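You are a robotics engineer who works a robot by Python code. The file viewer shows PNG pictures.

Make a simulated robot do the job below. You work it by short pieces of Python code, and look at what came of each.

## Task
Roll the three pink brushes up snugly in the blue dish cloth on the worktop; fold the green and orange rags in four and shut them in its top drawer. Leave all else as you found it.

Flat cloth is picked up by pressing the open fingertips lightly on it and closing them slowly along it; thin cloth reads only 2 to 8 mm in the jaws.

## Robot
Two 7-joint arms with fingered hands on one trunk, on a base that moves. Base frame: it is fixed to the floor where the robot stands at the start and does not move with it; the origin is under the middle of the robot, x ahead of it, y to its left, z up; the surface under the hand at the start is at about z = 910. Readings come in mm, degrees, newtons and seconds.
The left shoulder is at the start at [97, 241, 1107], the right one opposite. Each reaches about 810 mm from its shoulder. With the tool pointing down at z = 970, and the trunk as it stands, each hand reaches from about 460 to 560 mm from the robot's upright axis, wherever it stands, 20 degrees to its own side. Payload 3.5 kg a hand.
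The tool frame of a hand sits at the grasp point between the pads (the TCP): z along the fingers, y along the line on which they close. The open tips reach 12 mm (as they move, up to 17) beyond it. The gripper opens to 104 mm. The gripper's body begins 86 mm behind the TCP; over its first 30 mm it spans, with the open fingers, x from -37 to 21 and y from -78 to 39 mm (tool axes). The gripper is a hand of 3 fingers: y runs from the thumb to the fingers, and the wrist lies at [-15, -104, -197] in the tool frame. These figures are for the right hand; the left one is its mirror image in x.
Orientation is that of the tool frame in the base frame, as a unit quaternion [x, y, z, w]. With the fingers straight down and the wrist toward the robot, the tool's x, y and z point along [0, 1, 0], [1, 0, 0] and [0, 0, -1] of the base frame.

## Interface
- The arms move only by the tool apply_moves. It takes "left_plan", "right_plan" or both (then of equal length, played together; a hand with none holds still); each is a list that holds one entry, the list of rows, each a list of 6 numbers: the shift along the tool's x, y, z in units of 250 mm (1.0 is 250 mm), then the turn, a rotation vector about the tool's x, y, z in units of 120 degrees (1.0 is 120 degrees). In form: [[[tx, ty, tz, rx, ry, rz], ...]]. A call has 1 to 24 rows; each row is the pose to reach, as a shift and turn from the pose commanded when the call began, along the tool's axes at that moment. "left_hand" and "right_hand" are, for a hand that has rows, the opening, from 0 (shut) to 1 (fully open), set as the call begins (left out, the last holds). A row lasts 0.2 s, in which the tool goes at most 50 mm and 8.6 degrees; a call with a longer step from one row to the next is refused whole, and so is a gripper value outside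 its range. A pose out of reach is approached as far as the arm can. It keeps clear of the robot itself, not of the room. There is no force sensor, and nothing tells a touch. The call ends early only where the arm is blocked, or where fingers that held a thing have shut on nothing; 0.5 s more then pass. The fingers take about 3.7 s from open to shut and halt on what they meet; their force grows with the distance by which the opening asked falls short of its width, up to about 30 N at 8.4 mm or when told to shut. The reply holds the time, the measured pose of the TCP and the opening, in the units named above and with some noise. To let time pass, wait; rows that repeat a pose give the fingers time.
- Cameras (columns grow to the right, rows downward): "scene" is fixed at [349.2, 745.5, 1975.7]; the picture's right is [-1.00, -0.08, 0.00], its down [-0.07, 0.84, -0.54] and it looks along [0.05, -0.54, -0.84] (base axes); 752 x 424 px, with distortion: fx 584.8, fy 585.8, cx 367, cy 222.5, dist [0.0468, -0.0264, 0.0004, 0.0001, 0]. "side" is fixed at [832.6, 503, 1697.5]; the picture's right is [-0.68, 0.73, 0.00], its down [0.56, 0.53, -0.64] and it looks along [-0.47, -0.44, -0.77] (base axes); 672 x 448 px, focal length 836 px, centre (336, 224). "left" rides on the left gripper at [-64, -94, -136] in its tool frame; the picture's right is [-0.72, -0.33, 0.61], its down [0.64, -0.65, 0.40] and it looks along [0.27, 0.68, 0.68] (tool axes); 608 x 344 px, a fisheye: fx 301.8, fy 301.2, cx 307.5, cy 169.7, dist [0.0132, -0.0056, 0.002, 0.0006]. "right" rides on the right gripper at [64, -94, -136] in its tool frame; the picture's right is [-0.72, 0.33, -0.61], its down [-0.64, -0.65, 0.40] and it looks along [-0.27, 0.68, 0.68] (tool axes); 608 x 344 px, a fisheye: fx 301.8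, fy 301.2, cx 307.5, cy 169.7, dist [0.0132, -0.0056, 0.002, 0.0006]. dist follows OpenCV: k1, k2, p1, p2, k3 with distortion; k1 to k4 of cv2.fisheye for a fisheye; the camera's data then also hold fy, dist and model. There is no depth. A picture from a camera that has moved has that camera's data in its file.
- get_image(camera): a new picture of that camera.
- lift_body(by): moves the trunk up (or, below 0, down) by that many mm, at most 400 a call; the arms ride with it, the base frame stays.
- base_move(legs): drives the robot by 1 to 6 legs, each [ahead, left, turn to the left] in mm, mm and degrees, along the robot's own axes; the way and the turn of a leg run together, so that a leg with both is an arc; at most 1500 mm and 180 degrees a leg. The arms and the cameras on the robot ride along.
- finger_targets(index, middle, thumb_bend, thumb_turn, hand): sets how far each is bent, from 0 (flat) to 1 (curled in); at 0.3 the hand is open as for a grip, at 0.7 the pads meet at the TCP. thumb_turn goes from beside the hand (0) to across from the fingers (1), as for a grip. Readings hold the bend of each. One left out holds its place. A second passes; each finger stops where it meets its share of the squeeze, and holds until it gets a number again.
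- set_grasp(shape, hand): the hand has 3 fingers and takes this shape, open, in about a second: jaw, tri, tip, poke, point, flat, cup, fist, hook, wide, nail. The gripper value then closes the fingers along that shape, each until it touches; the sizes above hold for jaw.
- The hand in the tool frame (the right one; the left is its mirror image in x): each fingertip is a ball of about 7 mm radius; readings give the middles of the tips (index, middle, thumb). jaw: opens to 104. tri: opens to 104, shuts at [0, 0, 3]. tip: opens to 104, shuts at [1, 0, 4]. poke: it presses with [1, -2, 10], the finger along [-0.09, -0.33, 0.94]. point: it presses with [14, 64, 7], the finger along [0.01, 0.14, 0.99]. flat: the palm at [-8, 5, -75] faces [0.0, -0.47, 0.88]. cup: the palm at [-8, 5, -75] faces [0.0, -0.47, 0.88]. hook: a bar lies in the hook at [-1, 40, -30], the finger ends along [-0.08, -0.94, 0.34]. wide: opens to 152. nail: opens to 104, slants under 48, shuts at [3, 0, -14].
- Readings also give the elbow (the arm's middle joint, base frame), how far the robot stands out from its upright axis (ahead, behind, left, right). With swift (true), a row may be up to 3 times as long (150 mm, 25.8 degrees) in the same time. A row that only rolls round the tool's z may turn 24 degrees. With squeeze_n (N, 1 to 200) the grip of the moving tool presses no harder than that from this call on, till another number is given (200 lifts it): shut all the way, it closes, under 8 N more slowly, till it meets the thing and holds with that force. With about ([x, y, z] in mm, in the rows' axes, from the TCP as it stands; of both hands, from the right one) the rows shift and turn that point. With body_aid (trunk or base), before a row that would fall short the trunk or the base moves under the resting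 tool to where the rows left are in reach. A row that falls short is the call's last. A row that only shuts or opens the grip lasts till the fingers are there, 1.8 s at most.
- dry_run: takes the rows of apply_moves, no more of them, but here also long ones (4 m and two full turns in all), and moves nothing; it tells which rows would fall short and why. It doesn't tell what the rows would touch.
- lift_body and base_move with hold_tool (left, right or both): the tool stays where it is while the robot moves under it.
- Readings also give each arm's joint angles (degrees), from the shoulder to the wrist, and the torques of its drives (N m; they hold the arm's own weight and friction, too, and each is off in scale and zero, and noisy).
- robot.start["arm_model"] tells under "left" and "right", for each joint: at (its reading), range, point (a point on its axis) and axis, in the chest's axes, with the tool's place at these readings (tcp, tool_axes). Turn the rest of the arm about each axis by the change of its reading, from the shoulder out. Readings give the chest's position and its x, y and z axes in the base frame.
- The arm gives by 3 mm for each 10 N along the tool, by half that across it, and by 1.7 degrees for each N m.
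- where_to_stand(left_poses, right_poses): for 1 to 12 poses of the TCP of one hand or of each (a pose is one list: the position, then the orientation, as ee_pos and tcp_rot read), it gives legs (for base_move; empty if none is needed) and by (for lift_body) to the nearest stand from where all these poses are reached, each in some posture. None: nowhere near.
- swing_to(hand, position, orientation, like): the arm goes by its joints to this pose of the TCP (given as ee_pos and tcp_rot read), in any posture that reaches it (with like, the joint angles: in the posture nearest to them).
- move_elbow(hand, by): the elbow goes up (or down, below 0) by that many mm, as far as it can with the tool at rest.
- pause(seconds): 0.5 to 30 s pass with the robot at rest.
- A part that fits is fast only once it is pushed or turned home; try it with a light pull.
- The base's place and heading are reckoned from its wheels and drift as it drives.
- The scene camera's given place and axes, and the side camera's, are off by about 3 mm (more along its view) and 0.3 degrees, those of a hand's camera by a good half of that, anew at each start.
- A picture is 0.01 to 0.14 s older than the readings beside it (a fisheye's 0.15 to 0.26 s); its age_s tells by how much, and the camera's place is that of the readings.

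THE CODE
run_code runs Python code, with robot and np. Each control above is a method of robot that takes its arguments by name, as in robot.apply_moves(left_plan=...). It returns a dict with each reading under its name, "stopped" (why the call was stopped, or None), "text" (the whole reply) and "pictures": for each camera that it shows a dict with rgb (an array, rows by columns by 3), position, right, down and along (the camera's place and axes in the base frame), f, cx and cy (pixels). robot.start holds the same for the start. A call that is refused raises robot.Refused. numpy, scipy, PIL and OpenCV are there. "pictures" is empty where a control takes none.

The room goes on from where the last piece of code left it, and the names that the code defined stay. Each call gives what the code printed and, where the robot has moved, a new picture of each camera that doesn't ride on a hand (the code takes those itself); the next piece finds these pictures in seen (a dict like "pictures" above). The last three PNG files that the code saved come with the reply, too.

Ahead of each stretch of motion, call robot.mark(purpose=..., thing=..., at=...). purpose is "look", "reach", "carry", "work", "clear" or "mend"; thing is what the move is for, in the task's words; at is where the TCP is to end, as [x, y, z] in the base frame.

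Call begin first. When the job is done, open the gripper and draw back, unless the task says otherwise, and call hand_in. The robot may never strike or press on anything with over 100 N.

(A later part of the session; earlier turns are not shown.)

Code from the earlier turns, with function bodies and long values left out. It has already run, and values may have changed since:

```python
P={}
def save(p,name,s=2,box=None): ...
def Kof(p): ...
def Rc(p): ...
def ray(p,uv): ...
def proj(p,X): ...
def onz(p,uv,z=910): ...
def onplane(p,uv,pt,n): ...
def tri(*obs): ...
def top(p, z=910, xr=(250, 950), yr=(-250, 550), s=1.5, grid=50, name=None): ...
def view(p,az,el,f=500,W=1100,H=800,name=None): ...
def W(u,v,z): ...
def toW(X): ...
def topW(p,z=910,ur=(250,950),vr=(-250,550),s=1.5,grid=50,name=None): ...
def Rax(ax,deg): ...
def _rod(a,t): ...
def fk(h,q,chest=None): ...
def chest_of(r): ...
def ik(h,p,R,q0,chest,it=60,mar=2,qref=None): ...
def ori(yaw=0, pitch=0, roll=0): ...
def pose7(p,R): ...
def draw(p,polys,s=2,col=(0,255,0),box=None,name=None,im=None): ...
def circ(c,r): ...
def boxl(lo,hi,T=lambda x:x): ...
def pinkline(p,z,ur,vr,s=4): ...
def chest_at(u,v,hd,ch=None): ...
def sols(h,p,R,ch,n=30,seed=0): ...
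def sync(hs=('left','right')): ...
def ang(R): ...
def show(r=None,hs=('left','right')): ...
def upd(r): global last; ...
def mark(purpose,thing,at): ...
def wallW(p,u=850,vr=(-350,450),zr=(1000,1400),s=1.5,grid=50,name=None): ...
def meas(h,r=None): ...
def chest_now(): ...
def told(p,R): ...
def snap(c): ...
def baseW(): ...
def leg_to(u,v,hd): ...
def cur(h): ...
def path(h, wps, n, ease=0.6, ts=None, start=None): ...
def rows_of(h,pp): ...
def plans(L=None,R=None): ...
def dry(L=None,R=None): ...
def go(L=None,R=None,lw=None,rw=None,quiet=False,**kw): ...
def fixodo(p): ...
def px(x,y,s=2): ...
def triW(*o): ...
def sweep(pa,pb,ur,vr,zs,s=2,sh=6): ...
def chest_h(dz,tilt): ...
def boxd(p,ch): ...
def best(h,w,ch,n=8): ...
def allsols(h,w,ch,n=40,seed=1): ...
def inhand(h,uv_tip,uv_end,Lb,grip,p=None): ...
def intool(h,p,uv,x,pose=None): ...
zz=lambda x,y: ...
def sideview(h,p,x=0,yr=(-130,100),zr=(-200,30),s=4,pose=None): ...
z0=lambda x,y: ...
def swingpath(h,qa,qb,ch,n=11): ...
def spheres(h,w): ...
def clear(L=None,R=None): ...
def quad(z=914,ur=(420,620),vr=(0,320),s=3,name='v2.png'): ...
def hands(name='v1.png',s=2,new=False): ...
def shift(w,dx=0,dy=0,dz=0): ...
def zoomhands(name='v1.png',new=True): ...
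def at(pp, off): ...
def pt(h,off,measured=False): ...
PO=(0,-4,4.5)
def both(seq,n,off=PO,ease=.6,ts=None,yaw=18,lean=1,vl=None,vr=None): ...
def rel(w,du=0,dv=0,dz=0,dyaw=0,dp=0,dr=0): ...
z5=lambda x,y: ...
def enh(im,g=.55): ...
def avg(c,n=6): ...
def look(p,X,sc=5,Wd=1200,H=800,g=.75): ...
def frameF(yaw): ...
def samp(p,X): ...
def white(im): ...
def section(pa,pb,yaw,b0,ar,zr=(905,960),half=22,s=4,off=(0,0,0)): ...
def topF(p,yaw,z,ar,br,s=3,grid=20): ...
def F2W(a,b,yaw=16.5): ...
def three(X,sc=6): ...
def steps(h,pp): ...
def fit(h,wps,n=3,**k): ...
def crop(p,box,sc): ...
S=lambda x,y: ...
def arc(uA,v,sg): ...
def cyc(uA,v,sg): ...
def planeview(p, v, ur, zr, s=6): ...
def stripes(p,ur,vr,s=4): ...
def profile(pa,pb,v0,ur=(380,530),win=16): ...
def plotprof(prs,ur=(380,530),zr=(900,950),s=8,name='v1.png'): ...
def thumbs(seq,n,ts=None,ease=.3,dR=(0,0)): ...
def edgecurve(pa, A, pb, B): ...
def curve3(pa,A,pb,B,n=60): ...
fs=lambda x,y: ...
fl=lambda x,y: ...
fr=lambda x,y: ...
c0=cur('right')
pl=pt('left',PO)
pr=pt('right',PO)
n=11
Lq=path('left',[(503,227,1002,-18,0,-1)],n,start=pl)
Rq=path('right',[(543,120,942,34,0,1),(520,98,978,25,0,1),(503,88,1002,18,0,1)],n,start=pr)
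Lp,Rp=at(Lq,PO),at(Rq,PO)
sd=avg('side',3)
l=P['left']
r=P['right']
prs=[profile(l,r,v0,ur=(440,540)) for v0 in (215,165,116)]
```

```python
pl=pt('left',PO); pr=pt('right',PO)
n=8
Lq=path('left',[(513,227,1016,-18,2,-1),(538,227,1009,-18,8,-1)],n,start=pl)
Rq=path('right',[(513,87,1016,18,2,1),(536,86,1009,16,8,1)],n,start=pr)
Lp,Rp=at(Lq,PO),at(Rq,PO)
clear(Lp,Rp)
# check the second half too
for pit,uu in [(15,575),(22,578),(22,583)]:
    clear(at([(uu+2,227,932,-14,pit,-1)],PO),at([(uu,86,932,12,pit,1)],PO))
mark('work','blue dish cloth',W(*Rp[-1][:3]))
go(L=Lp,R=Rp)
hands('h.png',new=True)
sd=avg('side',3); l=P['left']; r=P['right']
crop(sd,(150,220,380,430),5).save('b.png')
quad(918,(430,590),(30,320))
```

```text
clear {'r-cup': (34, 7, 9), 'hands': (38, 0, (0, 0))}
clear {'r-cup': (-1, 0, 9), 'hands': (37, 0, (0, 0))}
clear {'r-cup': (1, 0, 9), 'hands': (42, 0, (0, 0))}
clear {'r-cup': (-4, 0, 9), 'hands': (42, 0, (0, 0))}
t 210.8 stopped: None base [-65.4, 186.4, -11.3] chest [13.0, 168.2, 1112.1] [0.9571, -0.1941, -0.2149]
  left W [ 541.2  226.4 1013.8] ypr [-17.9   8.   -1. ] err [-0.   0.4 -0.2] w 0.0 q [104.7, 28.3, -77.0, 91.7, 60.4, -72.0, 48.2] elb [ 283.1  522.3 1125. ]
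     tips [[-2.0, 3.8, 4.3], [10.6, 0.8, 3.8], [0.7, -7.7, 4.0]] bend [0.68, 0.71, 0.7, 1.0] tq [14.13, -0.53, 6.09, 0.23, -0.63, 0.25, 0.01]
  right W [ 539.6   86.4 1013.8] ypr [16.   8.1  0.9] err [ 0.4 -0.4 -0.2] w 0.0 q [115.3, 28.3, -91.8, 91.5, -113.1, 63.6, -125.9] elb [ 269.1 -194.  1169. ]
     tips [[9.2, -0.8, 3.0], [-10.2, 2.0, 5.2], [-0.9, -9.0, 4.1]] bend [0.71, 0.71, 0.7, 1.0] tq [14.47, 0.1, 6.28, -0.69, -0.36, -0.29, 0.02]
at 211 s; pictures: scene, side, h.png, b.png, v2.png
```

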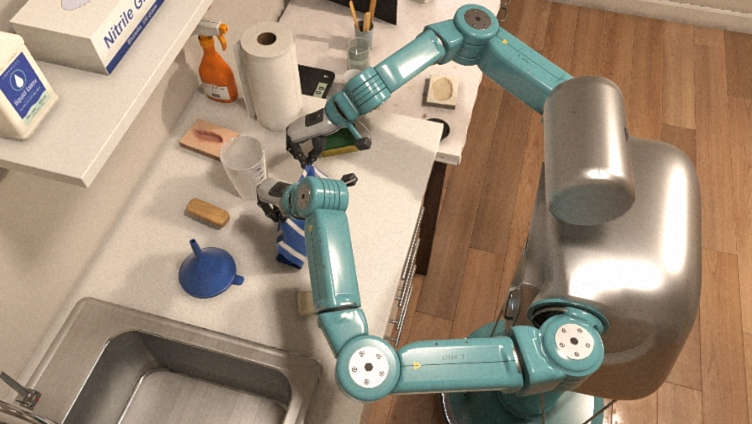

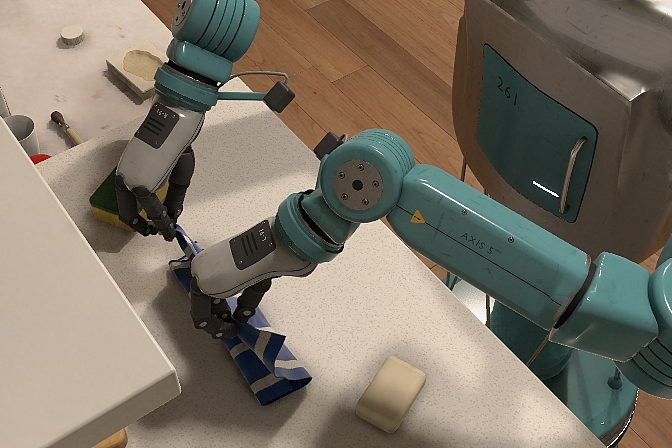

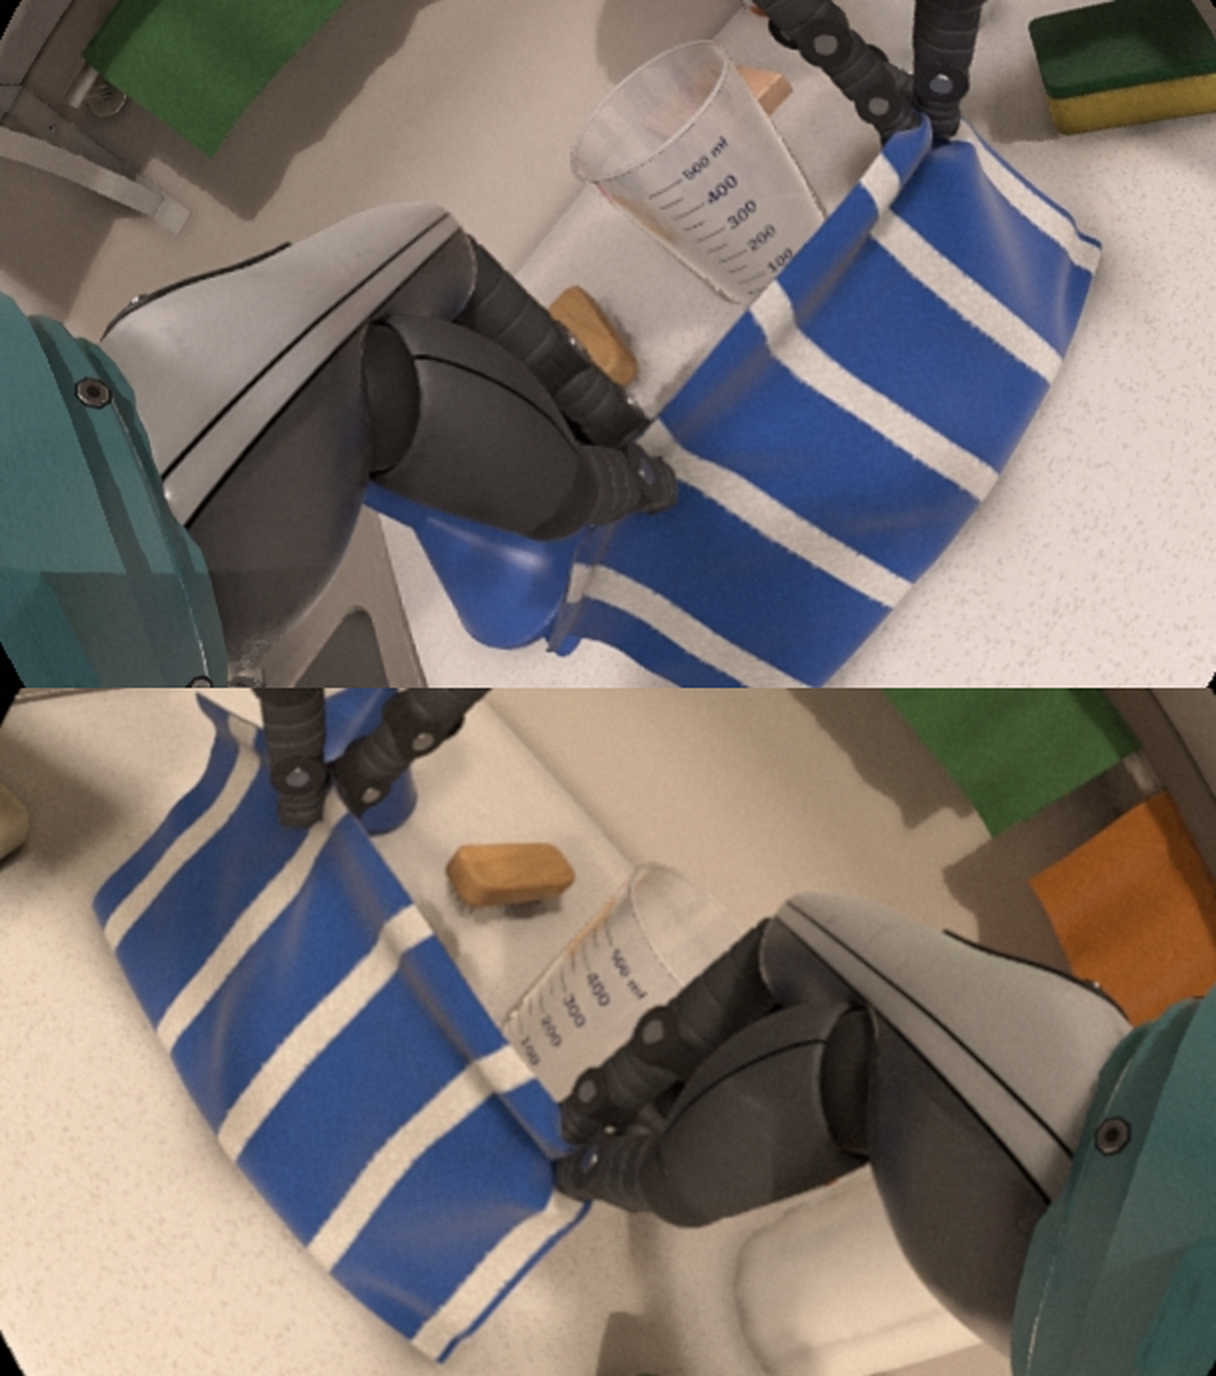

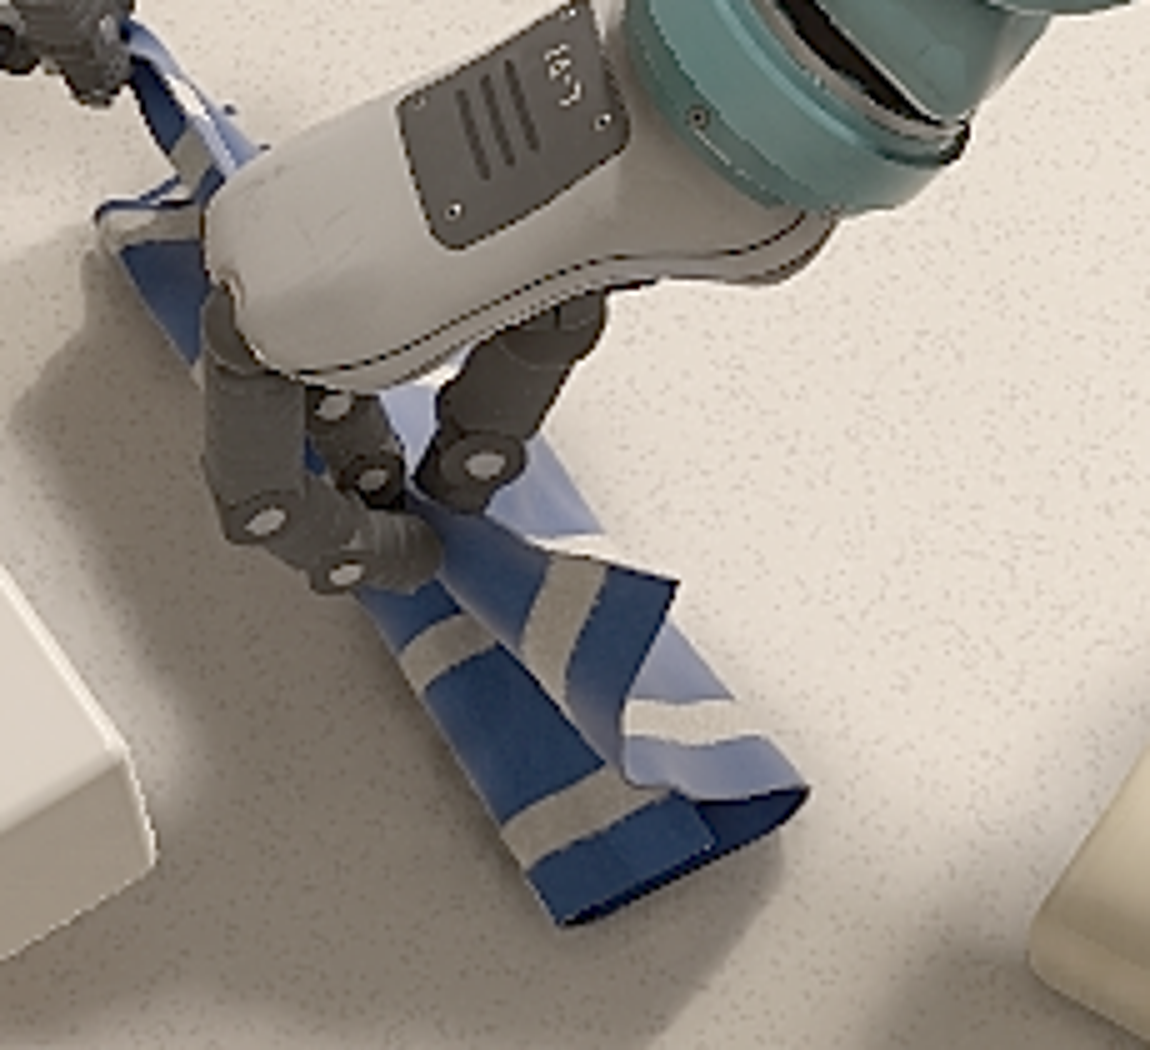

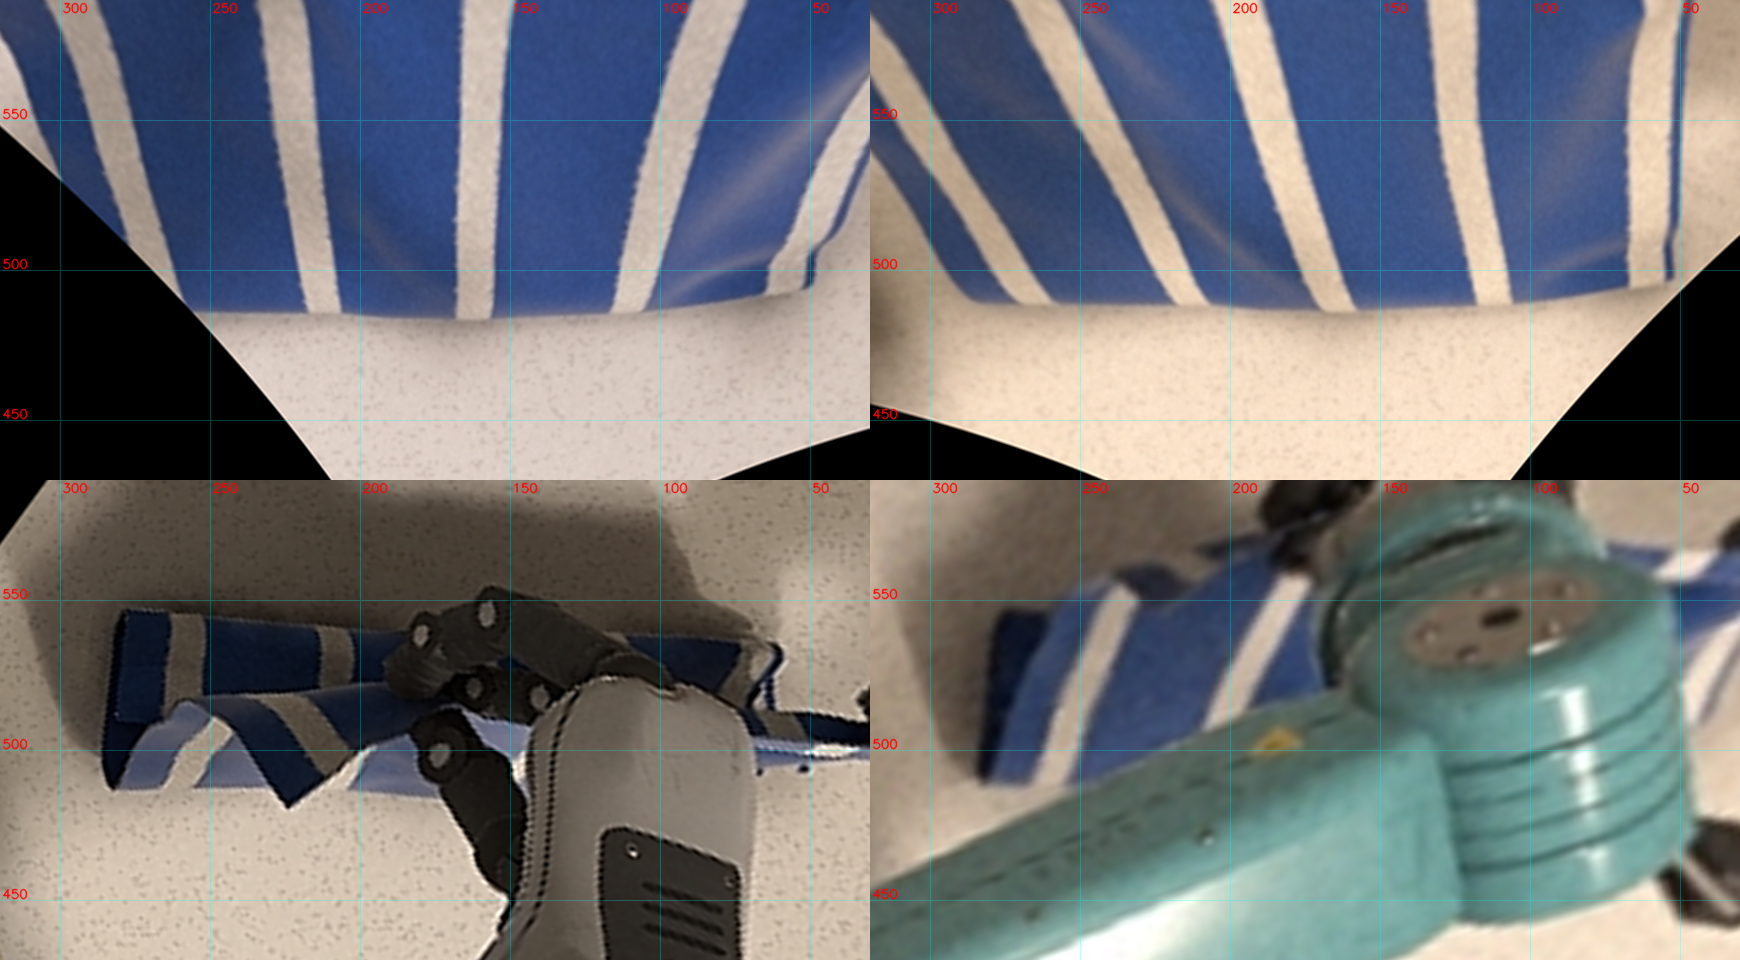

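```python
pl=pt('left',PO); pr=pt('right',PO)
n=11
Lq=path('left',[(564,227,991,-17,14,-1),(578,227,966,-16,18,-1),(580,227,931,-15,20,-1)],n,start=pl)
Rq=path('right',[(560,86,992,15,14,1),(570,86,970,14,18,1),(571,86,931,13,20,1)],n,start=pr)
Lp,Rp=at(Lq,PO),at(Rq,PO)
clear(Lp,Rp)
mark('work','blue dish cloth',W(*Rp[-1][:3]))
go(L=Lp,R=Rp)
hands('h.png',new=True)
sd=avg('side',3); l=P['left']; r=P['right']
quad(922,(450,620),(30,320))
```

```text
clear {'r-cup': (6, 10, 9), 'hands': (46, 10, (0, 0))}
t 213.4 stopped: None base [-65.4, 186.4, -11.3] chest [13.2, 168.0, 1111.6] [0.957, -0.1941, -0.2155]
  left W [582.  226.1 936.7] ypr [-15.3  20.2  -0.8] err [-0.2 -0.4  0.1] w 0.0 q [93.3, 29.7, -81.3, 93.1, 35.9, -58.2, 60.2] elb [ 278.7  529.6 1068. ]
     tips [[-2.0, 3.8, 4.3], [11.4, 0.9, 3.1], [0.7, -7.7, 4.0]] bend [0.69, 0.72, 0.7, 1.0] tq [14.8, -1.42, 6.32, 0.68, -0.62, 0.18, -0.01]
  right W [573.6  86.1 936.4] ypr [12.9 19.9  0.9] err [ 0.4 -0.3 -0.2] w 0.0 q [103.7, 29.4, -95.6, 94.6, -141.9, 54.6, -108.3] elb [ 273.2 -199.3 1110. ]
     tips [[9.2, -0.8, 3.0], [-10.2, 2.0, 5.2], [-0.9, -9.0, 4.1]] bend [0.71, 0.71, 0.7, 1.0] tq [14.71, 1.01, 6.61, 0.81, -0.48, -0.19, 0.01]
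at 213 s; pictures: scene, side, h.png, v2.png
```

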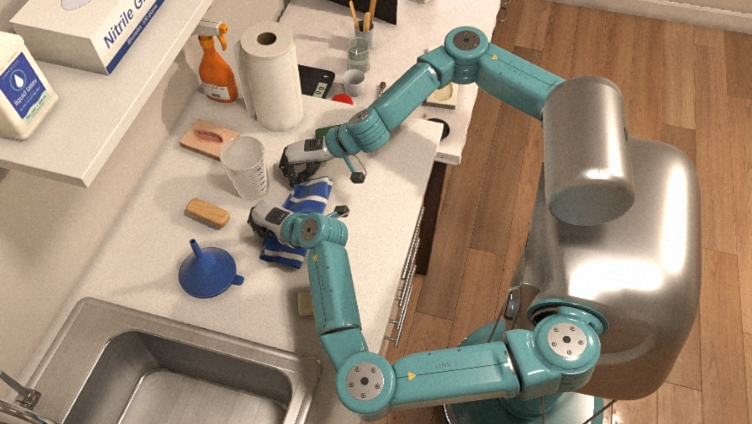

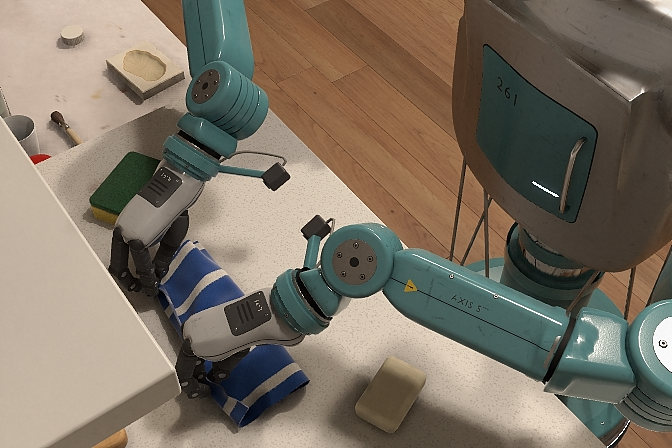

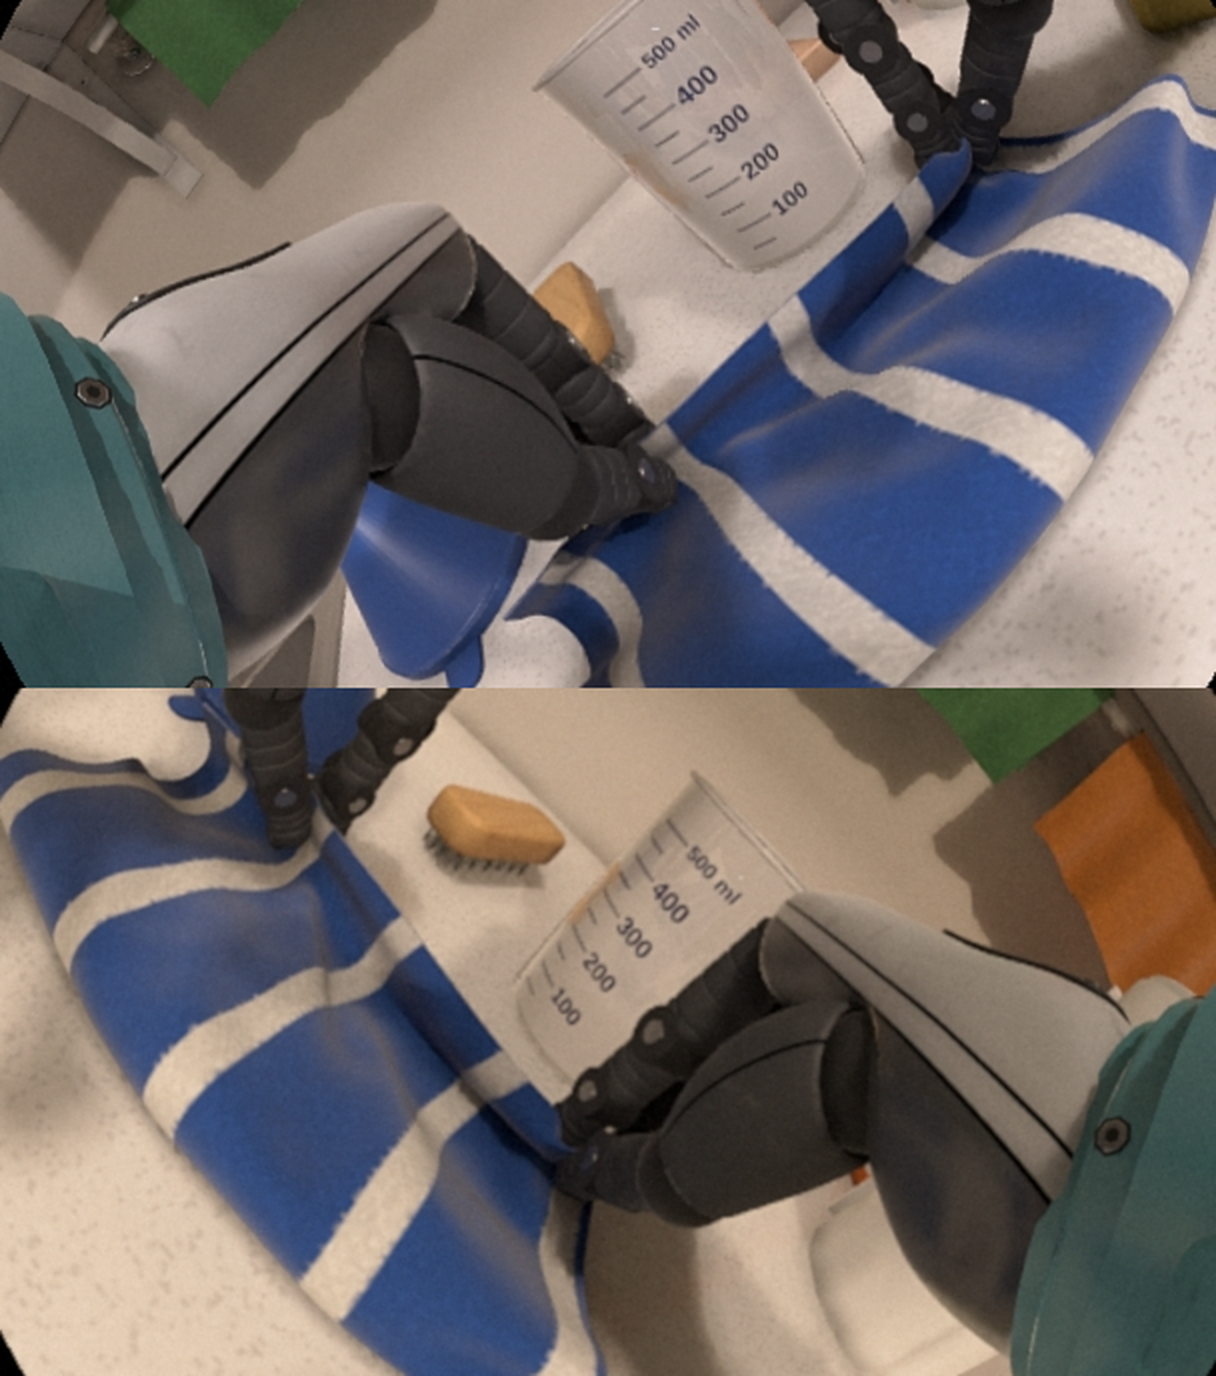

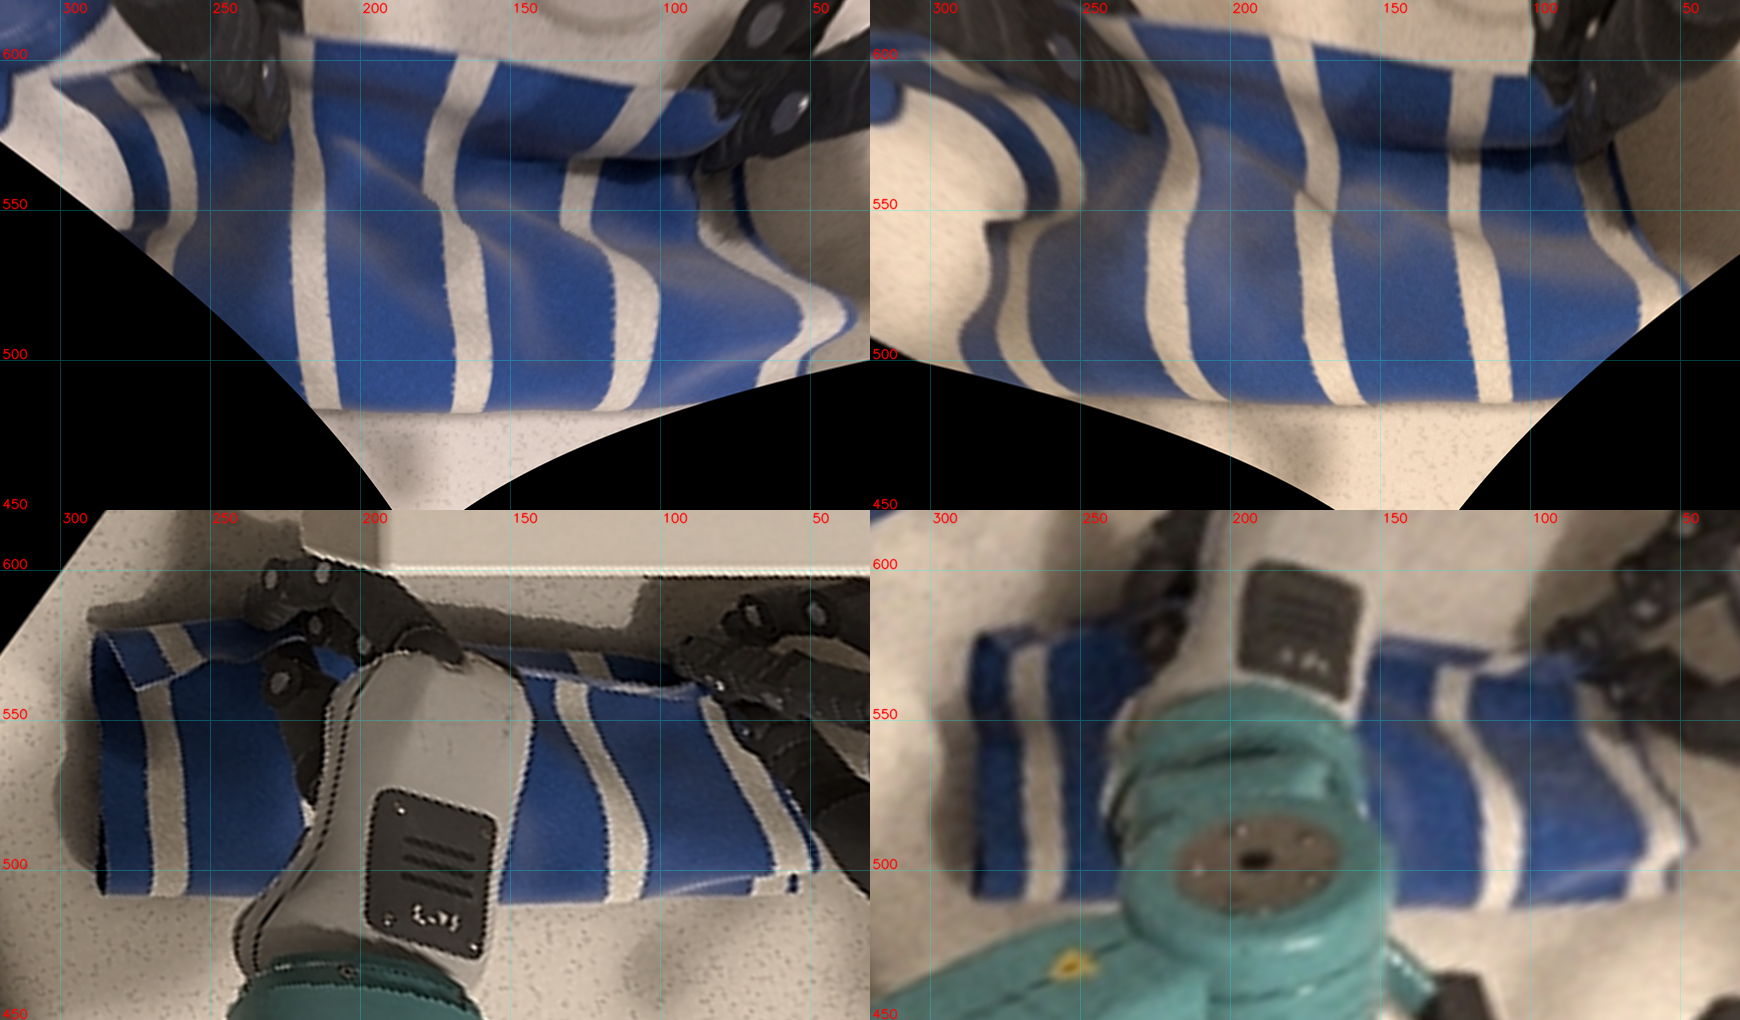

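```python
FT=(0,106,-19)
for h,vv,yw in [('left',232,-12),('right',112,12)]:
    for pit in (20,25):
        a=at([(600,vv,935,yw,pit,0)],FT)[0]; b=rel(a,-125)
        pp=path(h,[at([(580,vv,1010,yw,pit,0)],FT)[0],a,b],20)
        t=dry(pp,None) if h=='left' else dry(None,pp)
        print(h,pit,a)
```

```text
DRY: every row is in reach
left fingertips at the last pose, as now bent (base frame): [[432.0, 178.0, 878.0], [434.0, 191.0, 878.0], [423.0, 185.0, 874.0]]
left 20 [508.9 251.4 880.9 -12.   20.    0. ]
DRY: every row is in reach
left fingertips at the last pose, as now bent (base frame): [[437.0, 176.0, 871.0], [439.0, 189.0, 871.0], [428.0, 183.0, 866.0]]
left 25 [513.9 250.3 873.  -12.   25.    0. ]
DRY: every row is in reach
right fingertips at the last pose, as now bent (base frame): [[398.0, 36.0, 878.0], [402.0, 16.0, 877.0], [391.0, 24.0, 874.0]]
right 20 [508.9  92.6 880.9  12.   20.    0. ]
DRY: every row is in reach
right fingertips at the last pose, as now bent (base frame): [[403.0, 36.0, 870.0], [407.0, 16.0, 869.0], [397.0, 25.0, 866.0]]
right 25 [513.9  93.7 873.   12.   25.    0. ]
at 213 s; pictures: scene, side
```

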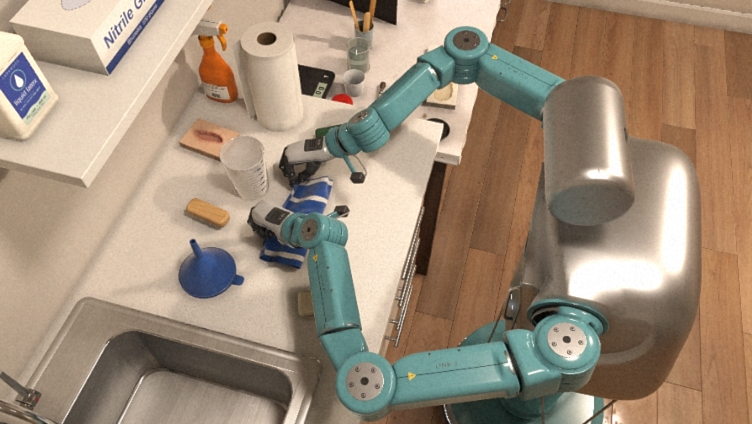

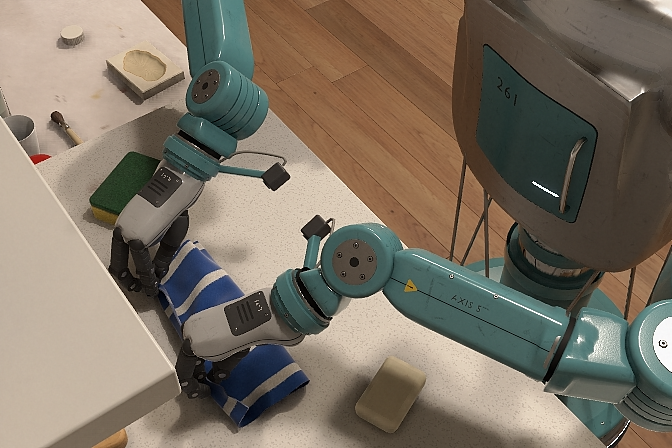

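```python
cl,cr=cur('left'),cur('right')
mark('clear','blue dish cloth',W(495,95,962))
Lp=np.array([rel(cl,du,-du*0.15,dz) for du,dz in [(2,0),(6,0),(11,1),(16,3),(20,8),(21,17),(18,29)]])
Rp=np.array([rel(cr,du,0,dz) for du,dz in [(1,0),(3,0),(5,0.5),(6,3),(6,8),(4,17),(-1,29)]])
L2=path('left',[(560,235,980,-13,21,0),(495,251,962,-12,22,0)],7,start=Lp[-1],ease=0.4)
R2=path('right',[(548,89,980,12,21,0),(495,93,962,12,22,0)],7,start=Rp[-1],ease=0.4)
Lp=np.r_[Lp,L2]; Rp=np.r_[Rp,R2]
clear(Lp,Rp)
go(L=Lp,R=Rp,lw=18,rw=15)
hands('h.png',new=True)
sd=avg('side',3); l=P['left']; r=P['right']
quad(922,(450,620),(30,320))
```

```text
clear {'r-cup': (0, 3, 9), 'hands': (41, 8, (0, 0))}
t 216.7 stopped: None base [-65.4, 186.4, -11.3] chest [13.0, 168.2, 1112.2] [0.9572, -0.1941, -0.2149]
  left W [495.5 251.9 961.6] ypr [-12.2  21.9   0.1] err [ 0.5  0.9 -0.4] w 19.5 q [94.5, 39.7, -81.2, 118.8, 31.3, -73.8, 72.2] elb [ 253.6  575.7 1078. ]
     tips [[-6.5, 15.9, 3.4], [10.7, 16.1, 4.1], [0.3, -17.4, 3.2]] bend [0.63, 0.63, 0.62, 1.0] tq [12.45, -1.76, 6.19, 0.62, -0.69, 0.29, 0.01]
  right W [495.3  93.4 962.4] ypr [11.8 21.7  0.3] err [0.3 0.4 0.4] w 15.3 q [107.2, 33.7, -95.6, 115.5, -145.9, 69.7, -97.1] elb [ 262.8 -219.6 1127. ]
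     tips [[5.4, 15.6, 3.9], [-10.4, 14.7, 3.2], [0.0, -16.3, 2.8]] bend [0.64, 0.64, 0.64, 1.0] tq [13.24, -0.3, 6.25, 0.4, -0.56, -0.15, 0.07]
at 217 s; pictures: scene, side, h.png, v2.png
```

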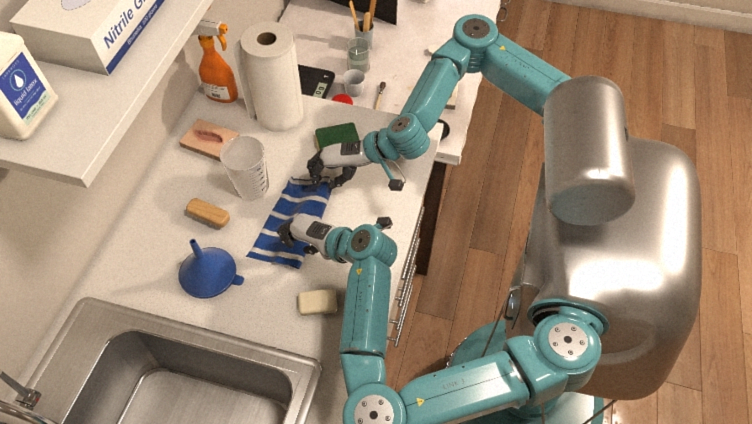

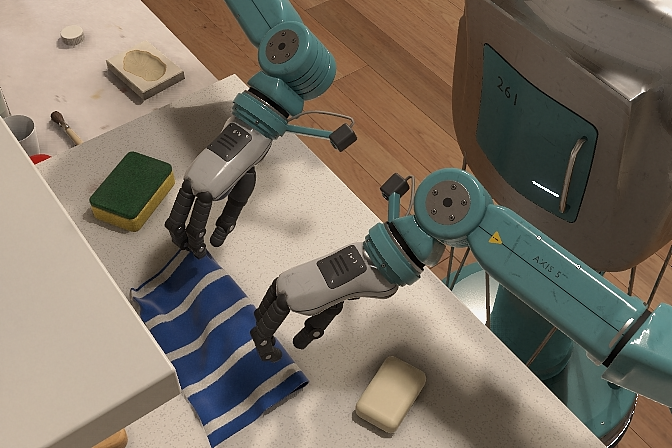

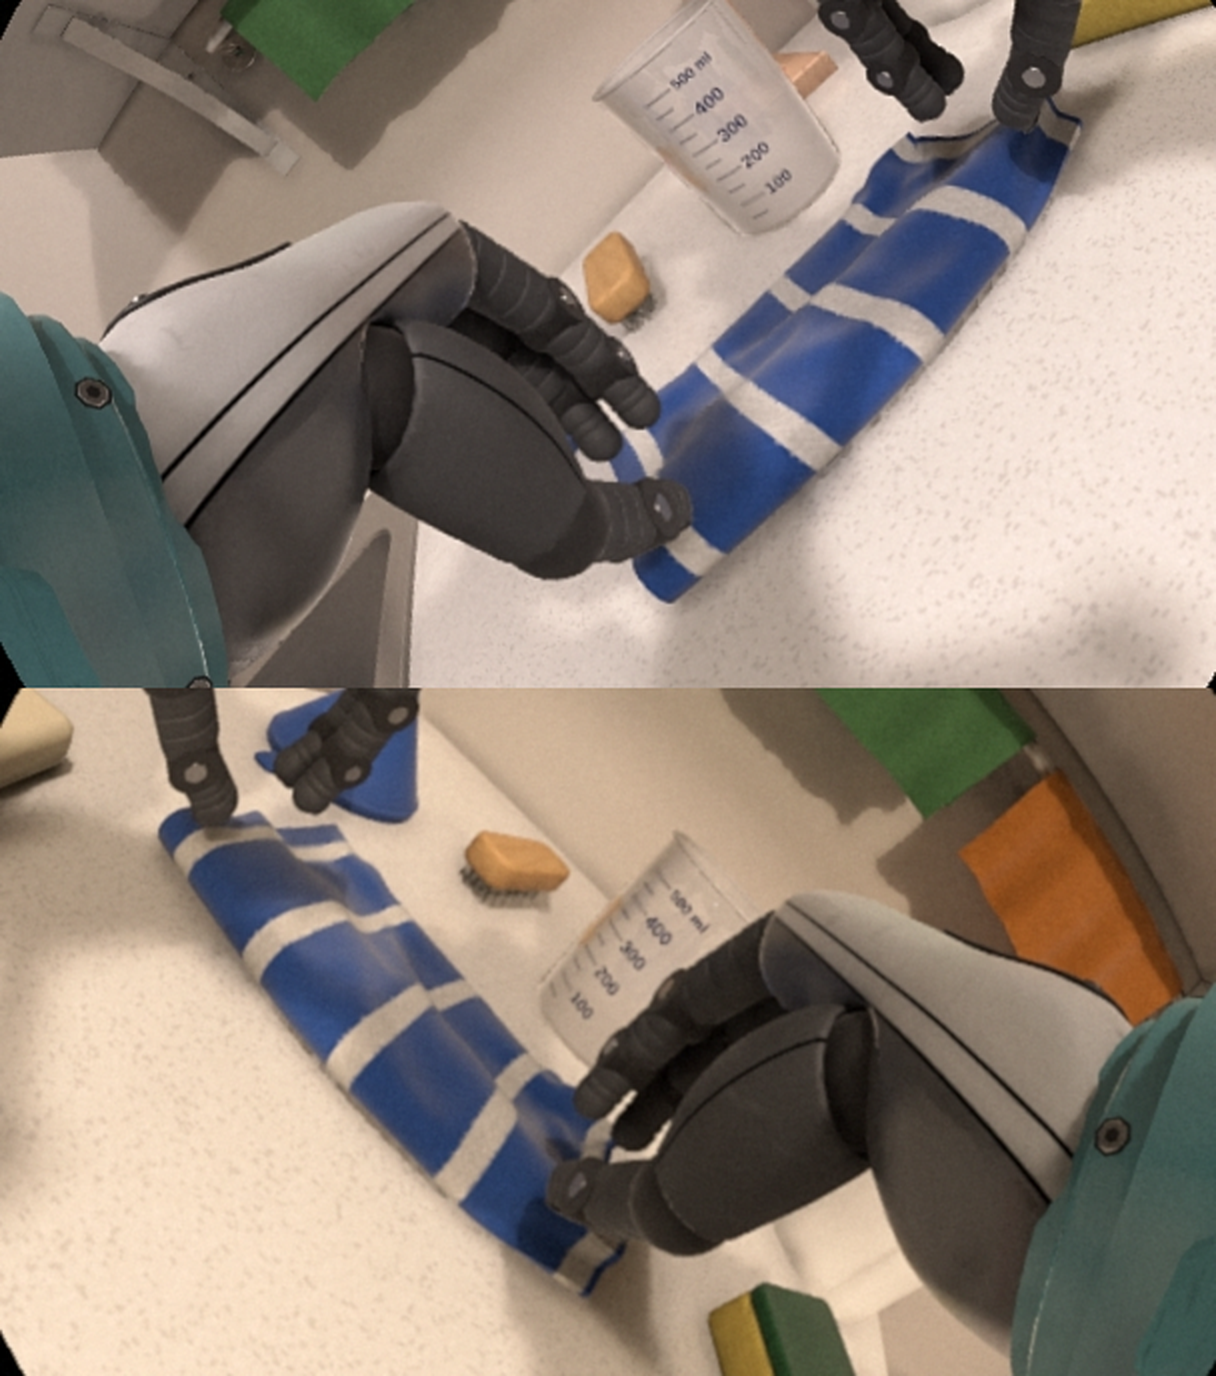

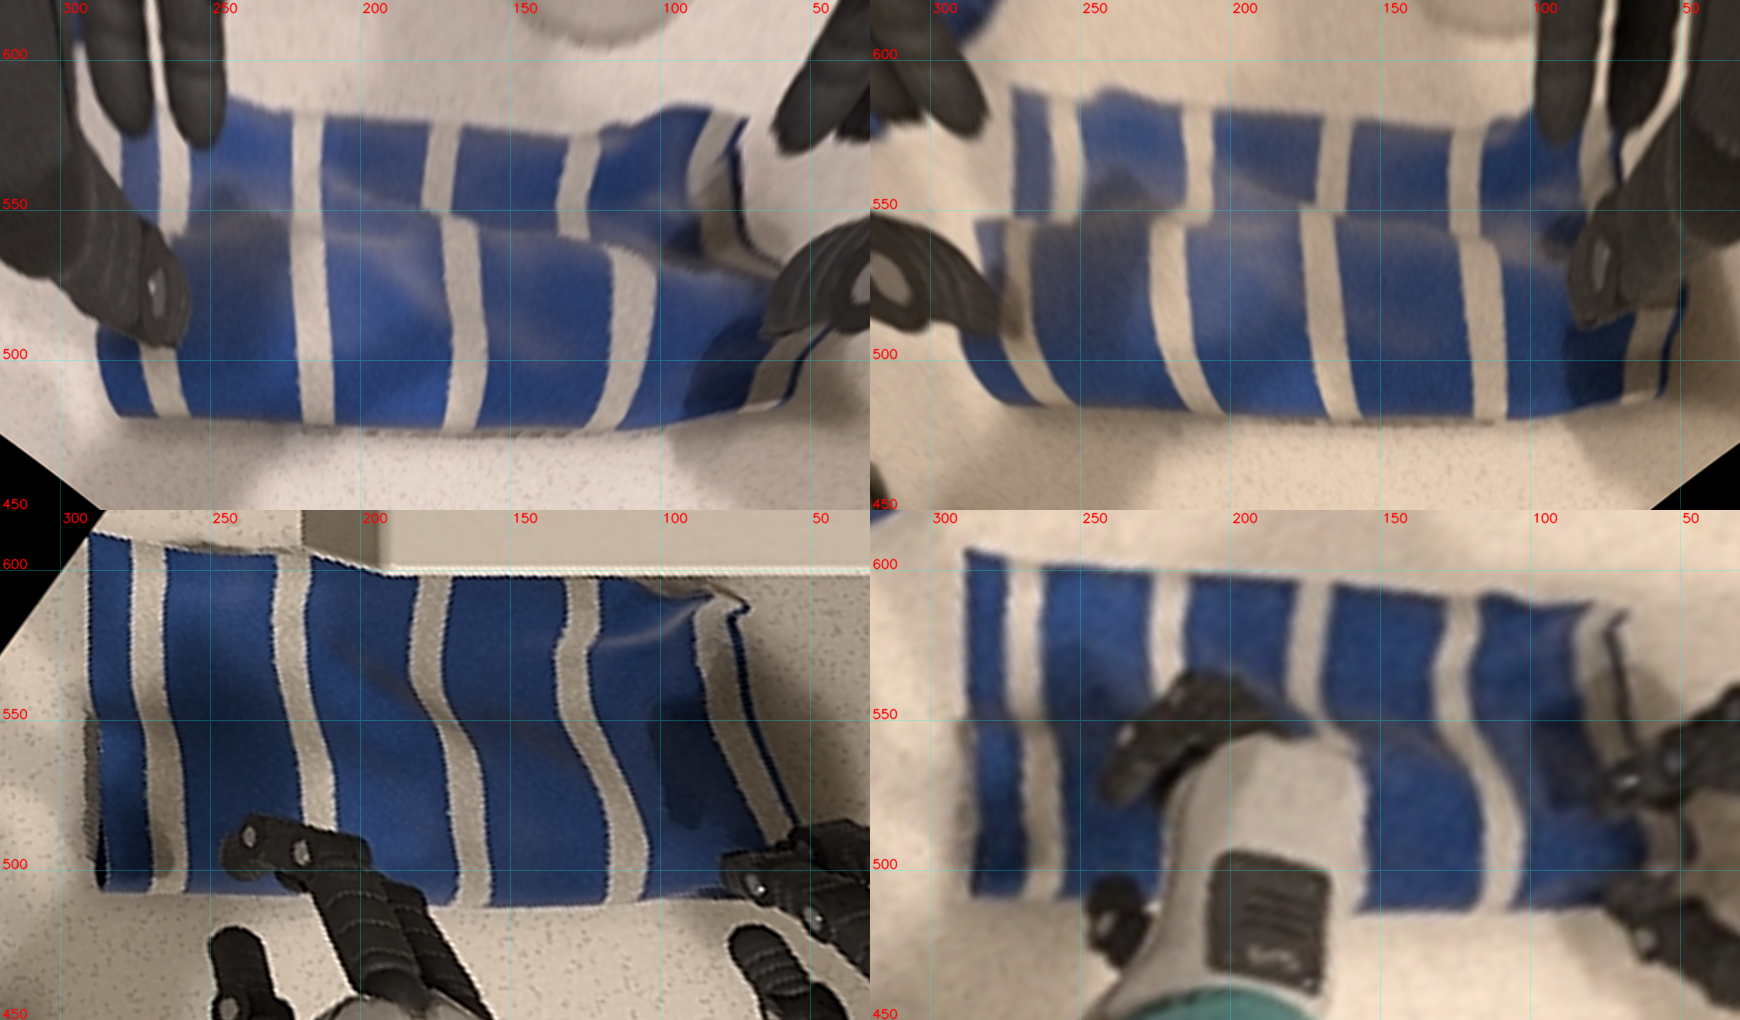

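```python
mark('reach','blue dish cloth',W(510,250,880))
upd(robot.set_grasp(shape='flat',hand='left'))
upd(robot.set_grasp(shape='flat',hand='right'))
show()
hands('h.png',new=True)
sd=avg('side',3); l=P['left']; r=P['right']; sc=avg('scene',3)
crop(sd,(60,80,460,448),3).save('a.png')
crop(sc,(220,100,440,300),5).save('b.png')
```

```text
t 218.5 stopped: None base [-65.4, 186.4, -11.3] chest [12.9, 168.1, 1112.2] [0.9572, -0.1941, -0.2148]
  left W [495.1 251.2 961.9] ypr [-12.3  21.8   0.1] err [ 0.1  0.2 -0.1] w 0.0 q [94.5, 39.7, -81.2, 118.8, 31.4, -73.9, 72.1] elb [ 253.6  575.7 1078. ]
     tips [[-12.2, 96.5, -23.9], [11.3, 106.6, -21.0], [-39.9, 56.9, -47.1]] bend [0.0, 0.0, 0.7, 0.0] tq [12.25, -1.27, 6.2, 0.84, -0.8, 0.25, 0.06]
  right W [495.3  93.3 962.4] ypr [11.8 21.7  0.3] err [0.3 0.3 0.4] w 96.0 q [107.2, 33.7, -95.6, 115.5, -145.8, 69.6, -97.2] elb [ 262.8 -219.6 1127. ]
     tips [[10.5, 92.3, -20.4], [-11.2, 99.4, -12.3], [46.1, 53.9, -45.6]] bend [0.04, 0.05, 0.33, 0.08] tq [13.14, 0.25, 6.3, 0.52, -0.71, -0.14, 0.14]
at 218 s; pictures: scene, side, h.png, a.png, b.png
```

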